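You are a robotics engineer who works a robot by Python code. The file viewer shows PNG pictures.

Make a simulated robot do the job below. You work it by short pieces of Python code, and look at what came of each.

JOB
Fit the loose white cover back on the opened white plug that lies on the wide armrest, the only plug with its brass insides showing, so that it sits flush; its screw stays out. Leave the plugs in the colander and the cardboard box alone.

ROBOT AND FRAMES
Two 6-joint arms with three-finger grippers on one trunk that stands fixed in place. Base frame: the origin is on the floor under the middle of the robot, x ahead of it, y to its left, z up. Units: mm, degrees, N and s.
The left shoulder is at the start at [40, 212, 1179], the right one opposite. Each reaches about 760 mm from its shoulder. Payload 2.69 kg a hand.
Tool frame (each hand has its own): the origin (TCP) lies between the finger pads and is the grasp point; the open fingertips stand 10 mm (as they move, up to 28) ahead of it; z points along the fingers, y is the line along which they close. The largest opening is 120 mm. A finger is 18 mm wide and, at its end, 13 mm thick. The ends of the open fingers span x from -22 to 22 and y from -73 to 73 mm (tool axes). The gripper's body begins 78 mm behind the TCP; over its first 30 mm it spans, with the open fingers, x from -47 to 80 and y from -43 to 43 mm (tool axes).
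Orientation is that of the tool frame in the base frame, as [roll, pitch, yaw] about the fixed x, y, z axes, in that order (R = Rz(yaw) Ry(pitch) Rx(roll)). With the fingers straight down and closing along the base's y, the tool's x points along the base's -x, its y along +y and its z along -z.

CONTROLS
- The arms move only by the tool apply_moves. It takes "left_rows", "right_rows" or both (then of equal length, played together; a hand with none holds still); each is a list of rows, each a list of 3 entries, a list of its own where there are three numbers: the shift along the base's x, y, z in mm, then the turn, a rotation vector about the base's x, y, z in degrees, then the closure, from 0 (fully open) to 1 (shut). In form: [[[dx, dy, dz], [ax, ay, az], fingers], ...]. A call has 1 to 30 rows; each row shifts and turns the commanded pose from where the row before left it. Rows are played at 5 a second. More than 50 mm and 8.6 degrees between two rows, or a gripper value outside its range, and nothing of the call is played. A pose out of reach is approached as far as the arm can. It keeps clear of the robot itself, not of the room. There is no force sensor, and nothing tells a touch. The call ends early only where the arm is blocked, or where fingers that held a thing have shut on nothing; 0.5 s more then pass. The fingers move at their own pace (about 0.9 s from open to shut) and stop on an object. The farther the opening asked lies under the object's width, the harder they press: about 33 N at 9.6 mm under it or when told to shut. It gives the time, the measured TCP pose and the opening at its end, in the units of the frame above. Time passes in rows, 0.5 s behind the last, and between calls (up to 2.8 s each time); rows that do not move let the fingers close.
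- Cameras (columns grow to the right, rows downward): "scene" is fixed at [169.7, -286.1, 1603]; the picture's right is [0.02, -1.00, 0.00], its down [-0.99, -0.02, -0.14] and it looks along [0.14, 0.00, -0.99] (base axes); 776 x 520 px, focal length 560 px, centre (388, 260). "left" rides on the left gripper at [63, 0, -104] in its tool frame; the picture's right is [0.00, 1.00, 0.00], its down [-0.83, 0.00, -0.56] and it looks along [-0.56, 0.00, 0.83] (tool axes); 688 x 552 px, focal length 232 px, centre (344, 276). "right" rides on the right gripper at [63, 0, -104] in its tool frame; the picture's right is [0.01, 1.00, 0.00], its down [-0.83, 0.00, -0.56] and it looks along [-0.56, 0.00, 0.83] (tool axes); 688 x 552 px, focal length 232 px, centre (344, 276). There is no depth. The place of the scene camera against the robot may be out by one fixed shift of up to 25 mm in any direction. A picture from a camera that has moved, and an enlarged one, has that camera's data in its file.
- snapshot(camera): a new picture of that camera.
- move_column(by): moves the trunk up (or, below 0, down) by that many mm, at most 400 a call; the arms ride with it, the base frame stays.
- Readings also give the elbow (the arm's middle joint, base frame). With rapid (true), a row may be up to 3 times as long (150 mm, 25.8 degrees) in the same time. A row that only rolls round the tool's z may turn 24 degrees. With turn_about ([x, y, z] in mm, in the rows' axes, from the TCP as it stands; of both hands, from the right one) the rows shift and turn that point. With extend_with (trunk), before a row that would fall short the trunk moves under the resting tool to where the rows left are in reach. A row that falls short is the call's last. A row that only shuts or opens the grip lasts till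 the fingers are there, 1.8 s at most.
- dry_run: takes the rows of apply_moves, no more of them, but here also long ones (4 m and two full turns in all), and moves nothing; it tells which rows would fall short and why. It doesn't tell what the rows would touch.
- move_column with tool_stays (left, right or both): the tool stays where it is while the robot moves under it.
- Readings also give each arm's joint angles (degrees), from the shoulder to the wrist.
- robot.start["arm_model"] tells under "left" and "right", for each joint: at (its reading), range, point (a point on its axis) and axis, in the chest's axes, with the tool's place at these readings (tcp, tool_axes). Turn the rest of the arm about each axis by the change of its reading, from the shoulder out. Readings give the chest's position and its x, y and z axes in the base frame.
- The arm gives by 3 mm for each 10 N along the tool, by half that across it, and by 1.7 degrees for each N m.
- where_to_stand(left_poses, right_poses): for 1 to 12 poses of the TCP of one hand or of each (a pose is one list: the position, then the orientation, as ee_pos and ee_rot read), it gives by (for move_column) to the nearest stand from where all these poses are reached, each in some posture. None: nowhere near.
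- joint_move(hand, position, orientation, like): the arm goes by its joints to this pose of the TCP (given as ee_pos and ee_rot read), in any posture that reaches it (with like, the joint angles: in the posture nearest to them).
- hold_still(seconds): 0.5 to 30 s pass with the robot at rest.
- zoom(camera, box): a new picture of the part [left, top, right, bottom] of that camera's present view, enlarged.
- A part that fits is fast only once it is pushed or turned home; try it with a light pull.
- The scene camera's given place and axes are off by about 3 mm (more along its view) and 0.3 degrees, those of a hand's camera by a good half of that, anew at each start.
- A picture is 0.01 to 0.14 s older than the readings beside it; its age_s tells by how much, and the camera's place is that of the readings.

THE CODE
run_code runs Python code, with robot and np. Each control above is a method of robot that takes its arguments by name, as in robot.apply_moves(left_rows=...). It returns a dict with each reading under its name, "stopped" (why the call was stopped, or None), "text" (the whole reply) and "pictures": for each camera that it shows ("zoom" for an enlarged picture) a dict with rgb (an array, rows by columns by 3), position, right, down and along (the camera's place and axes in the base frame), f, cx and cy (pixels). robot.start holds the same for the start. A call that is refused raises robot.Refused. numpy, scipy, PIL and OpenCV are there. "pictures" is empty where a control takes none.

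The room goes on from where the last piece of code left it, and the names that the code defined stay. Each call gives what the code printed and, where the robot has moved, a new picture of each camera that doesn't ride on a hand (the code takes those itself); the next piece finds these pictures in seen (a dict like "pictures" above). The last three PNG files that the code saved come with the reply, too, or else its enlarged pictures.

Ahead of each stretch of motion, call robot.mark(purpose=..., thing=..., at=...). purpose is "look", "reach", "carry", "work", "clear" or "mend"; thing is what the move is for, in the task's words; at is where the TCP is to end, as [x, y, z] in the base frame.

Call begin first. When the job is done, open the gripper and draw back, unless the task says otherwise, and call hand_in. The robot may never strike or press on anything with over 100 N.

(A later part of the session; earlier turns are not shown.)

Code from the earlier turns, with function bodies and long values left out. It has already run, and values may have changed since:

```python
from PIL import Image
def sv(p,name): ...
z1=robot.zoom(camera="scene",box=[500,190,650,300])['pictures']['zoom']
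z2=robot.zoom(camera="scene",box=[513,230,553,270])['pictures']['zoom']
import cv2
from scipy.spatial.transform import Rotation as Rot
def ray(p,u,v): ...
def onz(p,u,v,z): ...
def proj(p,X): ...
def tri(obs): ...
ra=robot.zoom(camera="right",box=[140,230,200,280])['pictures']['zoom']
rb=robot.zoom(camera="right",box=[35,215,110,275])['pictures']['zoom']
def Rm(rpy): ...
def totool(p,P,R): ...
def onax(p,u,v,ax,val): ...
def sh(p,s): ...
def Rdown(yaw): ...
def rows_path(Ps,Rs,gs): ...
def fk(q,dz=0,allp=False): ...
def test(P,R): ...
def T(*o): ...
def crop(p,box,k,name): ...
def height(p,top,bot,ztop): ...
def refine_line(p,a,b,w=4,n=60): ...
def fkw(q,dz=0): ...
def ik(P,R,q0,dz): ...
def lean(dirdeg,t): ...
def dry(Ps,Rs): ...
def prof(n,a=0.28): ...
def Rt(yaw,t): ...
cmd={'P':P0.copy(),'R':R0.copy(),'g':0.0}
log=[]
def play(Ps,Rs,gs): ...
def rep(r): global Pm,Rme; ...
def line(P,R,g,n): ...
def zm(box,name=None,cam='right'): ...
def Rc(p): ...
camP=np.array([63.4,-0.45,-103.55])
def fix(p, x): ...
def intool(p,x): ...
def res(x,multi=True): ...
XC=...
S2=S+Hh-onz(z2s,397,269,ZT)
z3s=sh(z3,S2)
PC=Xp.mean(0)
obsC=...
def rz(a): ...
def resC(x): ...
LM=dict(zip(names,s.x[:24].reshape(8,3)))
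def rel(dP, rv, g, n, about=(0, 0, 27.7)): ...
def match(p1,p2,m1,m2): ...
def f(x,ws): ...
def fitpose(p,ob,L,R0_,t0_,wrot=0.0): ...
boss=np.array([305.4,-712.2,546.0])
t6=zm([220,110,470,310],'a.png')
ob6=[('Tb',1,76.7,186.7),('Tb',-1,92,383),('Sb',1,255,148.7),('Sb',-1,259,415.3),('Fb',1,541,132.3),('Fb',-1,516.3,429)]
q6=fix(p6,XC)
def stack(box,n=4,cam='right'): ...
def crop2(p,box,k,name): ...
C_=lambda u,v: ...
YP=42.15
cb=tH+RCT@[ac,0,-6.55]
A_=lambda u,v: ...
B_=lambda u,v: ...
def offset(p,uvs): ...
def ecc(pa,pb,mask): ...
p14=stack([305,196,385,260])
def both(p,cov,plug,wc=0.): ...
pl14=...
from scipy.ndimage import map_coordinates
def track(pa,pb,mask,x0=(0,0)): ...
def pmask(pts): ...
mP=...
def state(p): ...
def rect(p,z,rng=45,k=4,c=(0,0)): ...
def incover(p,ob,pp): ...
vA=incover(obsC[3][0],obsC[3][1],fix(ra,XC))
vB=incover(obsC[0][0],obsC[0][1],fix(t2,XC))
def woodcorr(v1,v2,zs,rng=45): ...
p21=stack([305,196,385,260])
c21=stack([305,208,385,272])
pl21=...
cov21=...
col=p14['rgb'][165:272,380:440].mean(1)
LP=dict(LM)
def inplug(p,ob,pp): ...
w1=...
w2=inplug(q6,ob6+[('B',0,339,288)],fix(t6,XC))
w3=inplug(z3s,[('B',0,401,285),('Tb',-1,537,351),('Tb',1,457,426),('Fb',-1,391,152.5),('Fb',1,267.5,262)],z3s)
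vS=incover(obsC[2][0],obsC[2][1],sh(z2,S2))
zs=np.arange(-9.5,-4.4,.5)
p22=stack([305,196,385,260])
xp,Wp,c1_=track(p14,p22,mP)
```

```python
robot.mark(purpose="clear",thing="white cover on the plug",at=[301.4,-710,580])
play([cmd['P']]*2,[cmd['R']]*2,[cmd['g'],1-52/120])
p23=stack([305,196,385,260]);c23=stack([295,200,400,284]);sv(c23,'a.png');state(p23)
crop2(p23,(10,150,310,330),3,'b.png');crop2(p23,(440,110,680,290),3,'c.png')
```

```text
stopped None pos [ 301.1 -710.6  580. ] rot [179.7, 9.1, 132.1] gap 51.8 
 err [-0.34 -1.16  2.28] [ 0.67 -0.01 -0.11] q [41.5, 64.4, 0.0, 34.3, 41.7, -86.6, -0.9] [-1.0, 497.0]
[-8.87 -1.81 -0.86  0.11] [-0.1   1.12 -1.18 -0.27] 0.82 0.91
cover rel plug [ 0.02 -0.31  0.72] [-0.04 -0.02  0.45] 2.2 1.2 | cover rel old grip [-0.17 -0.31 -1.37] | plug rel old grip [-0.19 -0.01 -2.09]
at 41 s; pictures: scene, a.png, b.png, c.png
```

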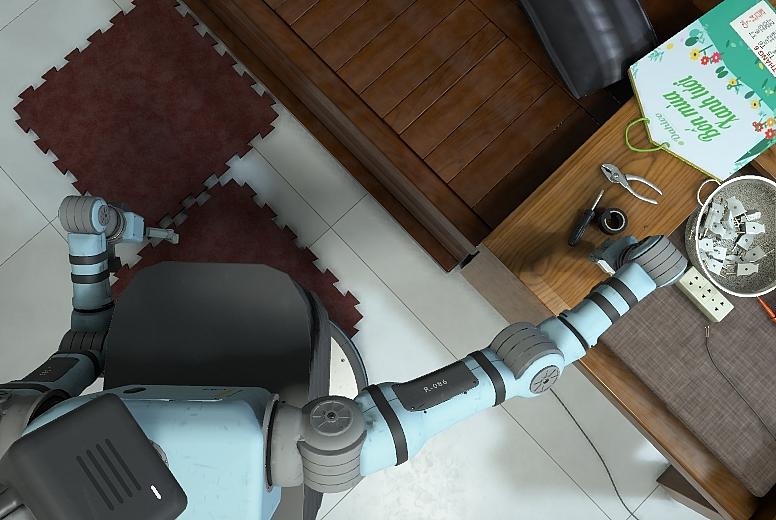

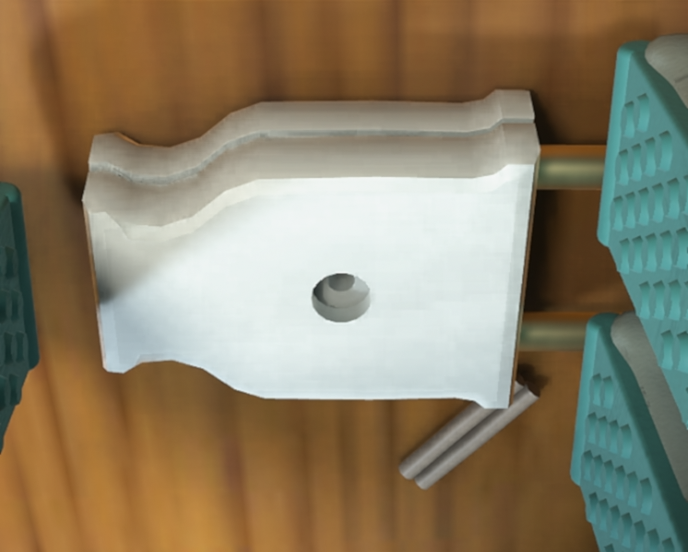

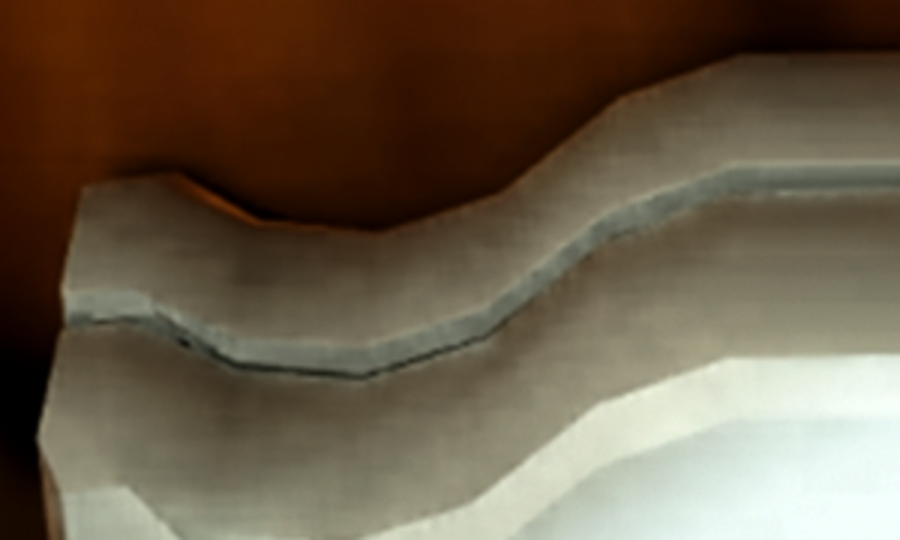

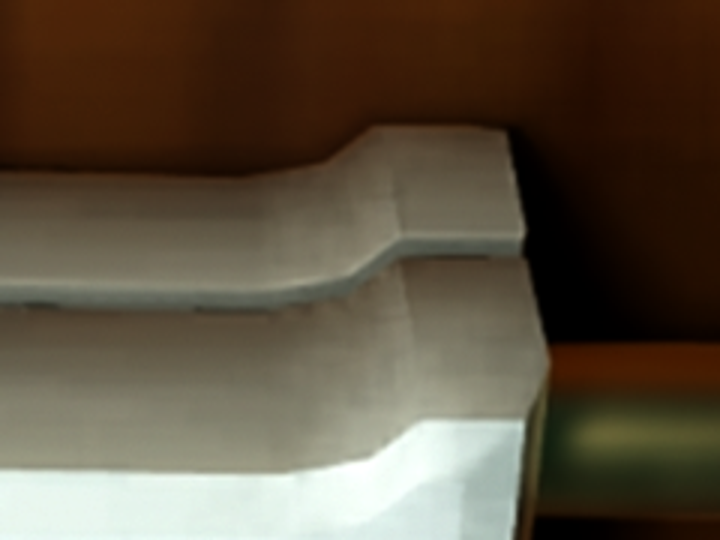

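```python
def outline_pts(p,poly,w=5,step=3):
    im=p['rgb'].astype(np.float32);g=cv2.GaussianBlur(im[...,2],(0,0),.8);out=[]
    for a,b in zip(poly[:-1],poly[1:]):
        a=np.array(a,float);b=np.array(b,float);L=np.linalg.norm(b-a);t=(b-a)/L;n=np.array([-t[1],t[0]])
        for s in np.arange(4,L-4,step):
            c=a+t*s;o=np.arange(-w,w+.01,.1);q=c+o[:,None]*n;v=map_coordinates(g,[q[:,1]-.5,q[:,0]-.5],order=3,mode='nearest');d=np.abs(np.gradient(v));out.append(q[np.argmax(d)])
    return np.array(out)
cov23=[(0,1,*A_(61,330)),(1,1,*A_(133,322)),(2,1,*A_(368,380)),(6,1,*B_(400,257)),(7,1,*B_(526,257)),('Fm',1,*B_(550,364)),('Ft',1,*B_(524,420)),('Tm',1,*A_(38,439)),('Tt',1,*A_(61,493)),('St',1,*A_(724,360)),('Tt',-1,*proj(p23,ray(c23,107,372.3)[0]+ray(c23,107,372.3)[1])),('H',0,*proj(p23,ray(c23,341,297.5)[0]+ray(c23,341,297.5)[1])),('Ft',-1,*proj(p23,ray(c23,507,408.3)[0]+ray(c23,507,408.3)[1]))]
pl23={0:A_(62,293),1:A_(134,288),2:A_(367,347),5:A_(734,166),6:B_(402,236),7:B_(527,237),10:A_(83,187),12:A_(383,232),13:A_(502,192),14:A_(618,101),15:A_(742,54),16:B_(374,126),17:B_(507,130)}
both(p23,cov23,pl23);both(p23,cov23,pl23,5)
def pair(pa,pb,box,sh_,k):
    f=lambda p,b:np.array(Image.fromarray(np.clip((p['rgb'][b[1]:b[3],b[0]:b[2]].astype(float)-30)*1.5,0,255).astype(np.uint8)).resize(((b[2]-b[0])*k,(b[3]-b[1])*k),Image.BICUBIC))
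    return np.hstack([f(pa,box),f(pb,box)])
Image.fromarray(pair(p14,p23,(12,205,82,325),0,7)).save('a.png');Image.fromarray(pair(p14,p23,(565,145,635,265),0,7)).save('b.png')
sz23=stack([590,250,618,280],cam='scene');sv(sz23,'c.png')
```

```text
cover rel plug [ 0.05 -0.33  0.76] [-0.37  0.08  0.51] 1.6 2.1 | cover rel old grip [-0.15 -0.28 -1.28] | plug rel old grip [-0.2   0.01 -2.04]
cover rel plug [ 0.05 -0.28  0.77] [-0.1   0.01  0.56] 1.6 2.5 | cover rel old grip [-0.15 -0.27 -1.27] | plug rel old grip [-0.2   0.01 -2.04]
at 41 s; pictures: a.png, b.png, c.png
```

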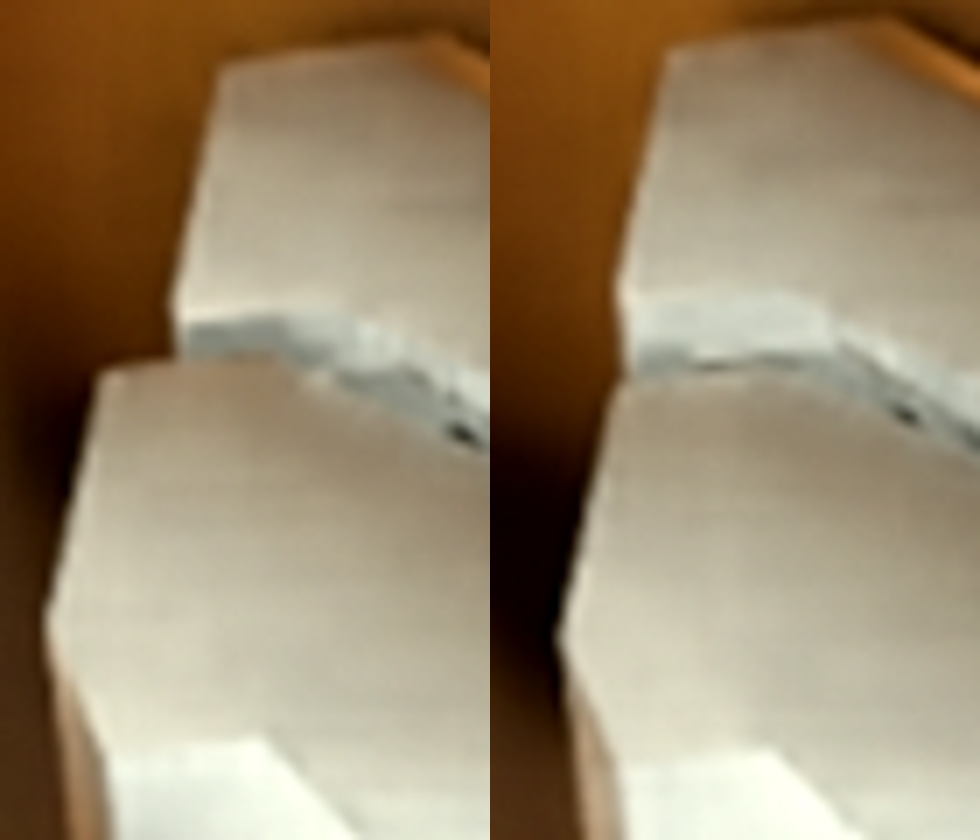

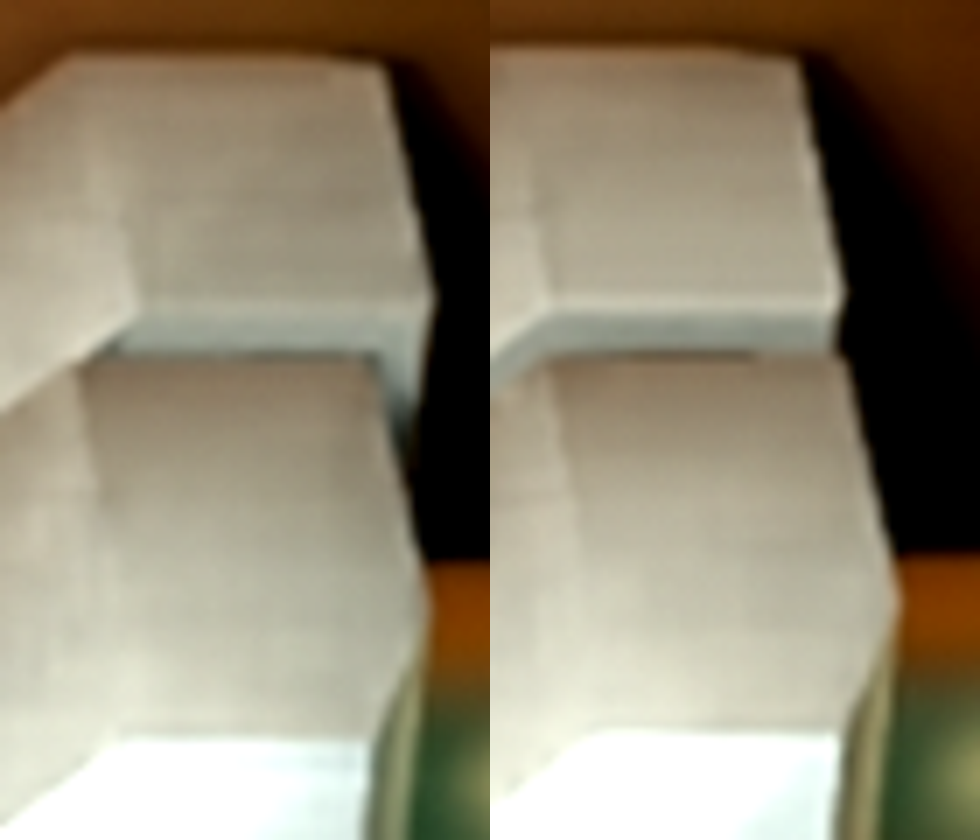

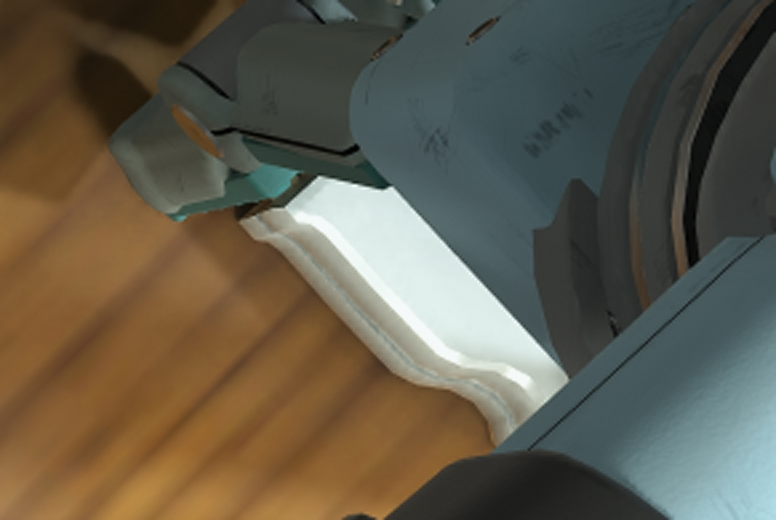

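```python
Pa=cmd['P'];Pb=np.array([205,-560,630.]);C1=Pa-cmd['R'][:,2]*55;C2=Pa+[-22,30,55]
s_=prof(14);Rb=Rt(128,20);rv=Rot.from_matrix(Rb@cmd['R'].T).as_rotvec()
Ps=[(1-x)**3*Pa+3*(1-x)**2*x*C1+3*(1-x)*x*x*C2+x**3*Pb for x in s_]
u_=np.clip((s_-.22)/.78,0,1);Rs=[Rot.from_rotvec(rv*x).as_matrix()@cmd['R'] for x in u_];gs=[cmd['g']*(1-min(1,x*1.3)) for x in u_]
print(np.array(Ps));print(ik(Pb,Rb,[0,70,0,90,70,-90,20],-305))
d=robot.dry_run(right_rows=rows_path(Ps,Rs,gs))['text'];print(d)
```

```text
[[ 301.44 -709.44  577.72]
 [ 301.26 -709.24  579.27]
 [ 300.54 -708.38  584.87]
 [ 298.88 -706.29  594.42]
 [ 295.94 -702.31  605.08]
 [ 291.75 -696.31  613.87]
 [ 286.15 -687.99  620.49]
 [ 278.87 -676.93  625.22]
 [ 269.65 -662.66  628.33]
 [ 258.22 -644.75  630.09]
 [ 244.31 -622.76  630.8 ]
 [ 228.48 -597.58  630.73]
 [ 214.9  -575.87  630.35]
 [ 207.13 -563.42  630.08]
 [ 205.   -560.    630.  ]]
(array([-11.22,  89.99,   0.  , 109.57,  67.06, -86.99,  76.01]), 105.27)
right hand would fall short: row 7, 8, 9, 10, 11, 12, 13, 14 (row 7: the arm can't take that pose from this posture; short by 14.0 mm and 1.0 degrees; the last pose is in reach with the trunk moved by 250.0 mm; with extend_with the robot looks for a place from which the rows are in reach)
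at 41 s; pictures: scene
```

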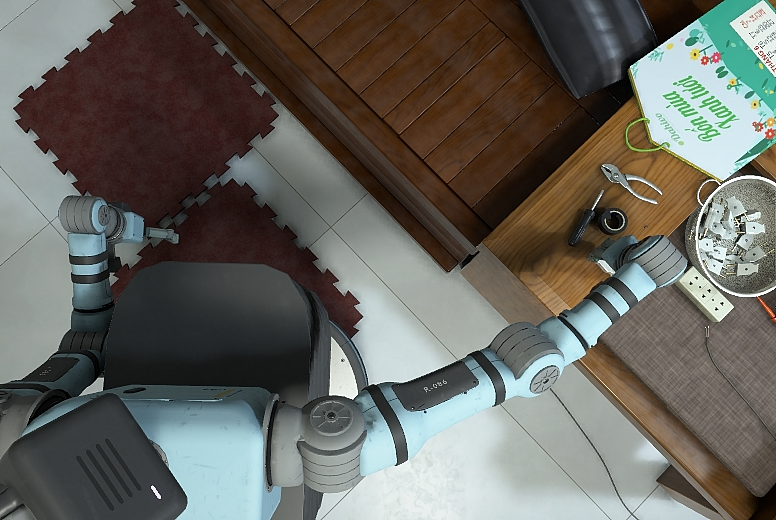

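```python
def retreat(Pb,Rb,n=14):
    Pa=cmd['P'];C1=Pa+[0,0,50];C2=Pa+[0,20,45];Pb=np.array(Pb,float)
    s_=prof(n);rv=Rot.from_matrix(Rb@cmd['R'].T).as_rotvec()
    Ps=[(1-x)**3*Pa+3*(1-x)**2*x*C1+3*(1-x)*x*x*C2+x**3*Pb for x in s_]
    u_=np.clip((s_-.25)/.75,0,1);return Ps,[Rot.from_rotvec(rv*x).as_matrix()@cmd['R'] for x in u_],[cmd['g']*(1-min(1,x*1.2)) for x in u_]
for Pb,yaw,t in [((290,-540,625),110,9),((270,-540,625),110,5),((300,-520,625),105,9),((280,-520,625),110,9),((310,-500,630),110,12),((250,-540,620),115,3),((290,-500,630),132,9)]:
    path=retreat(Pb,Rt(yaw,t));qq=[41,64,0,34,41,-86,0];mx=0
    for P,R in zip(path[0],path[1]): qq,e=ik(P,R,qq,-305);mx=max(mx,qq[1])
    cp=path[0][-1]+path[1][-1]@camP;v=PC-cp
    print(Pb,yaw,t,qq,e,round(mx),'view',round(np.degrees(np.arctan2(np.hypot(*v[:2]),-v[2]))),robot.dry_run(right_rows=rows_path(*path))['text'][:70])
```

```text
(290, -540, 625) 110 9 [ -6.88  89.98   0.   100.33  78.99 -84.21  81.49] 11.2 90 view 56 right hand would fall short: row 10, 11, 12, 13 (row 10: the arm can't
(270, -540, 625) 110 5 [ -6.62  89.98   0.    96.71  83.59 -86.03  77.37] 23.62 90 view 55 right hand would fall short: row 10, 11, 12, 13, 14 (row 10: the arm c
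(300, -520, 625) 105 9 [ -1.85  84.86   0.   104.84  74.7  -90.69  89.69] 0.0 90 view 58 right hand would fall short: row 10, 11, 12, 13 (row 10: the arm can't
(280, -520, 625) 110 9 [ -7.16  89.98   0.   105.73  78.38 -85.71  86.88] 17.34 90 view 58 right hand would fall short: row 9, 10, 11, 12, 13, 14 (row 9: the arm
(310, -500, 630) 110 12 [   7.86   73.88    0.    110.06   64.34 -103.74   86.61] 0.0 90 view 60 right hand would fall short: row 9, 10, 11, 12, 13 (row 9: the arm can
(250, -540, 620) 115 3 [ -8.01  89.98   0.    94.45  85.94 -86.24  69.97] 37.8 90 view 55 right hand would fall short: row 9, 10, 11, 12, 13 (row 9: the arm can
(290, -500, 630) 132 9 [ -6.04  89.98   0.   109.23  79.05 -84.04  68.29] 16.73 90 view 58 right hand would fall short: row 9, 10, 11, 12, 13 (row 9: the arm can
at 41 s; pictures: scene
```

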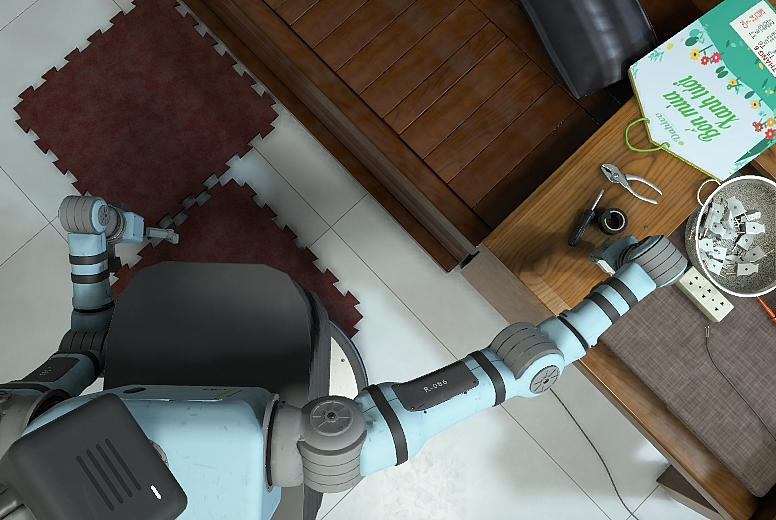

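```python
ok=None
for Pb,yaw,t in [((335,-520,628),110,9),((350,-525,628),110,9),((360,-540,628),110,9)]:
    path=retreat(Pb,Rt(yaw,t));qq=[41,64,0,34,41,-86,0];mx=0
    for P,R in zip(path[0],path[1]): qq,e=ik(P,R,qq,-305);mx=max(mx,qq[1])
    d=robot.dry_run(right_rows=rows_path(*path))['text'];print(Pb,qq,e,round(mx),d[:80])
    if 'every row' in d and ok is None and mx<84: ok=(Pb,path)
if ok:
    print(np.array(ok[1][0]))
    robot.mark(purpose="clear",thing="white cover on the plug",at=[float(x) for x in ok[0]])
    play(*ok[1])
    full=robot.snapshot(camera='right')['pictures']['right'];uv=proj(fix(full,XC),PC+[4,3,0]);print(uv);sv(full,'a.png')
    e1=stack([int(uv[0]-36),int(uv[1]-29),int(uv[0]+36),int(uv[1]+29)]);sv(e1,'b.png')
    e2=stack([582,240,630,286],cam='scene');sv(e2,'c.png')
```

```text
(335, -520, 628) [  20.42   63.13    0.     97.39   55.24 -112.32   72.97] 0.0 73 every row is in reach
(350, -525, 628) [  25.99   58.25    0.     92.6    48.66 -115.2    67.66] 0.0 71 every row is in reach
(360, -540, 628) [  29.92   56.28    0.     86.6    44.29 -114.92   62.06] 0.0 69 every row is in reach
[[ 301.44 -709.44  577.72]
 [ 301.44 -709.43  579.15]
 [ 301.44 -709.3   584.28]
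 [ 301.49 -708.44  592.92]
 [ 301.74 -705.68  602.38]
 [ 302.4  -700.16  610.  ]
 [ 303.63 -691.26  615.63]
 [ 305.64 -678.26  619.63]
 [ 308.59 -660.45  622.36]
 [ 312.69 -637.11  624.18]
 [ 318.11 -607.52  625.45]
 [ 324.68 -572.83  626.48]
 [ 330.58 -542.44  627.33]
 [ 334.04 -524.85  627.85]
 [ 335.   -520.    628.  ]]
stopped None pos [ 335.9 -520.7  629.1] rot [179.2, 9.0, 109.9] gap 119.6 
 err [ 0.9 -0.7  1.1] [ 0.27 -0.74  0.03] q [19.6, 64.5, 0.0, 97.9, 56.8, -110.8, 73.8] [-1.0, 497.0]
[269.86 322.98]
at 45 s; pictures: scene, a.png, b.png, c.png
```

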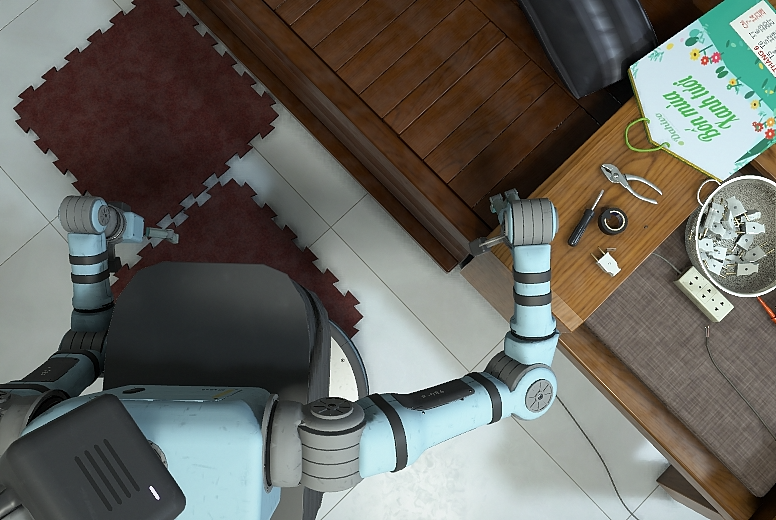

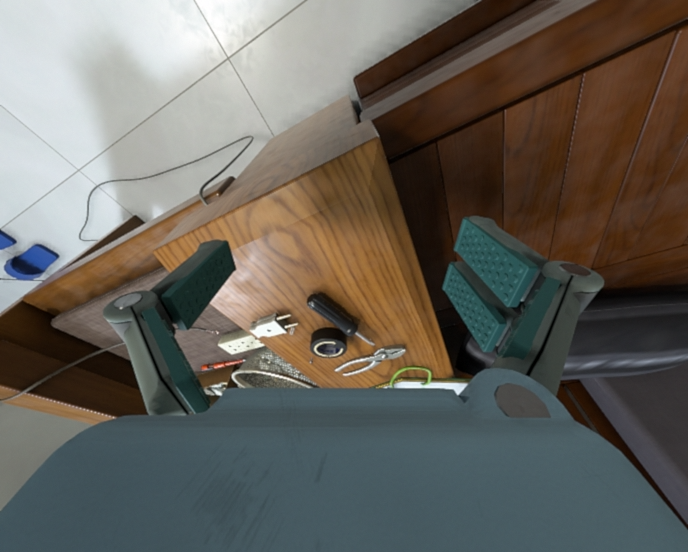

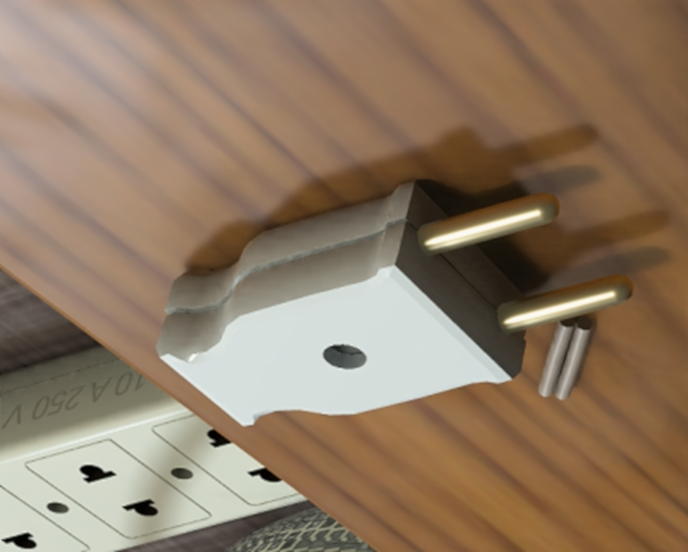

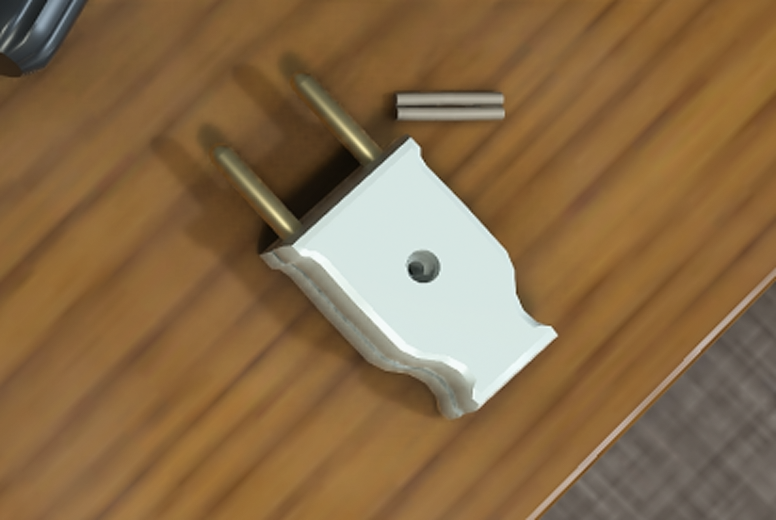

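```python
e3=stack([246,305,294,343],n=6)
a=(255*(e3['rgb']/255.)**.65).astype(np.uint8);Image.fromarray(a).rotate(180).resize((1032,828),Image.BICUBIC).save('a.png')
e4=stack([500,190,650,300],cam='scene');Image.fromarray(np.hstack([z1['rgb'],e4['rgb']])).save('b.png')
s0=robot.start['pictures']['scene']['rgb'];s1_=robot.snapshot(camera='scene')['pictures']['scene']['rgb']
Image.fromarray(np.hstack([s0[100:340,560:],s1_[100:340,560:]])).resize((1296,720),Image.BICUBIC).save('c.png')
```

```text
at 45 s; pictures: a.png, b.png, c.png
```

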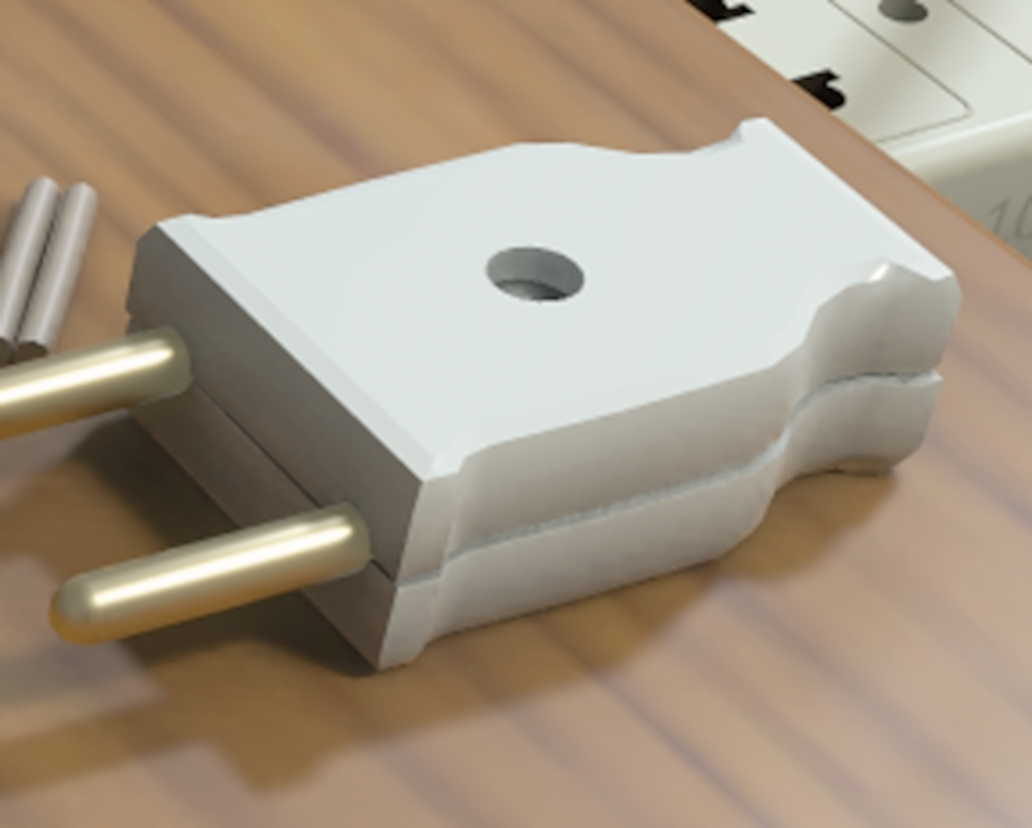

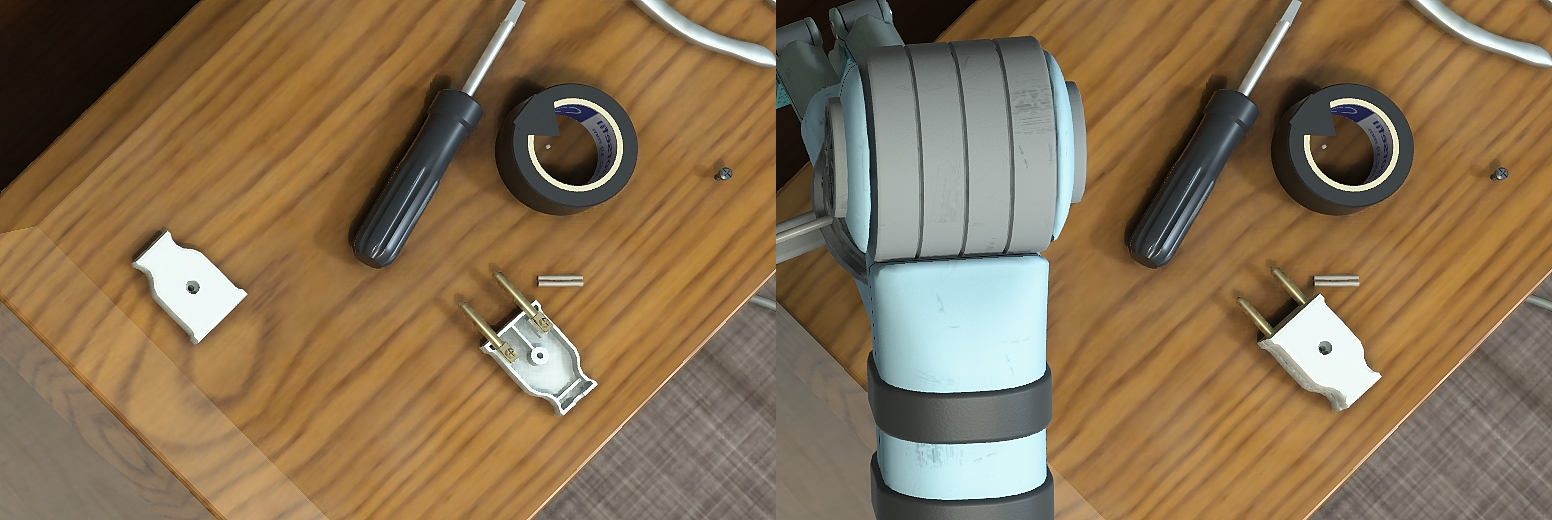

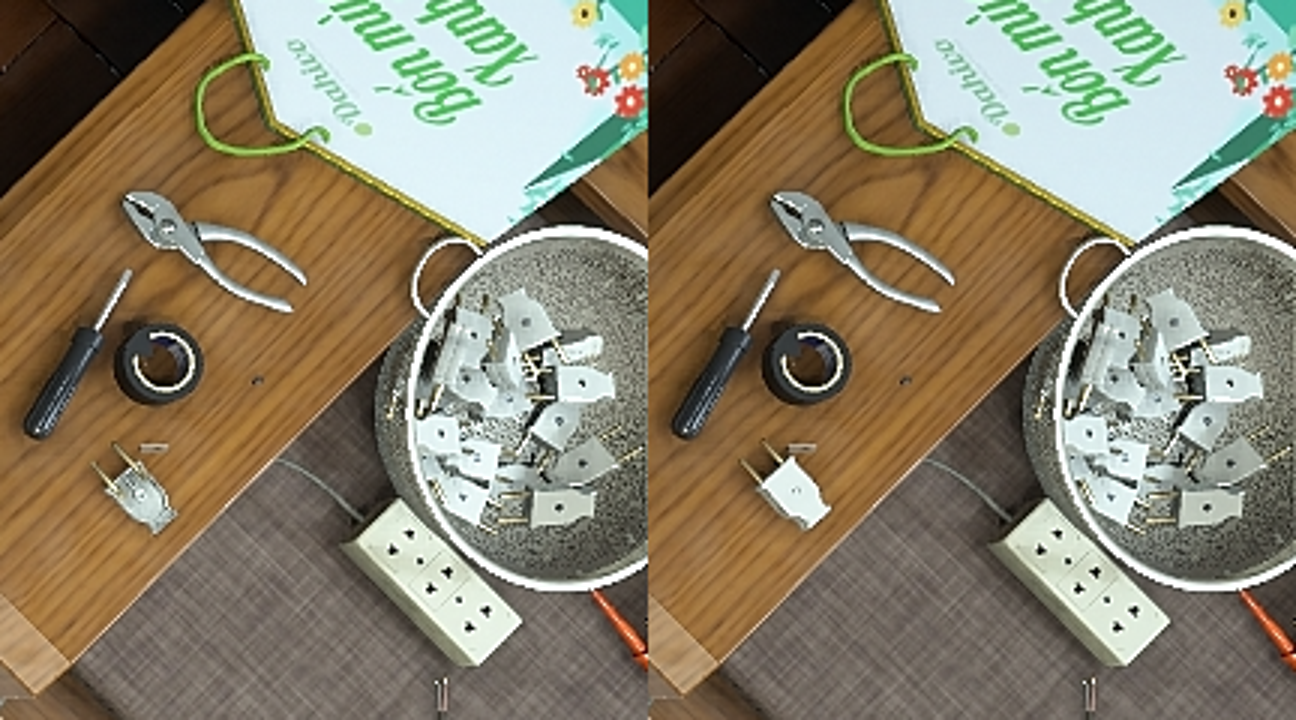

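Request:
hand_in()

```text
Handed in.
```

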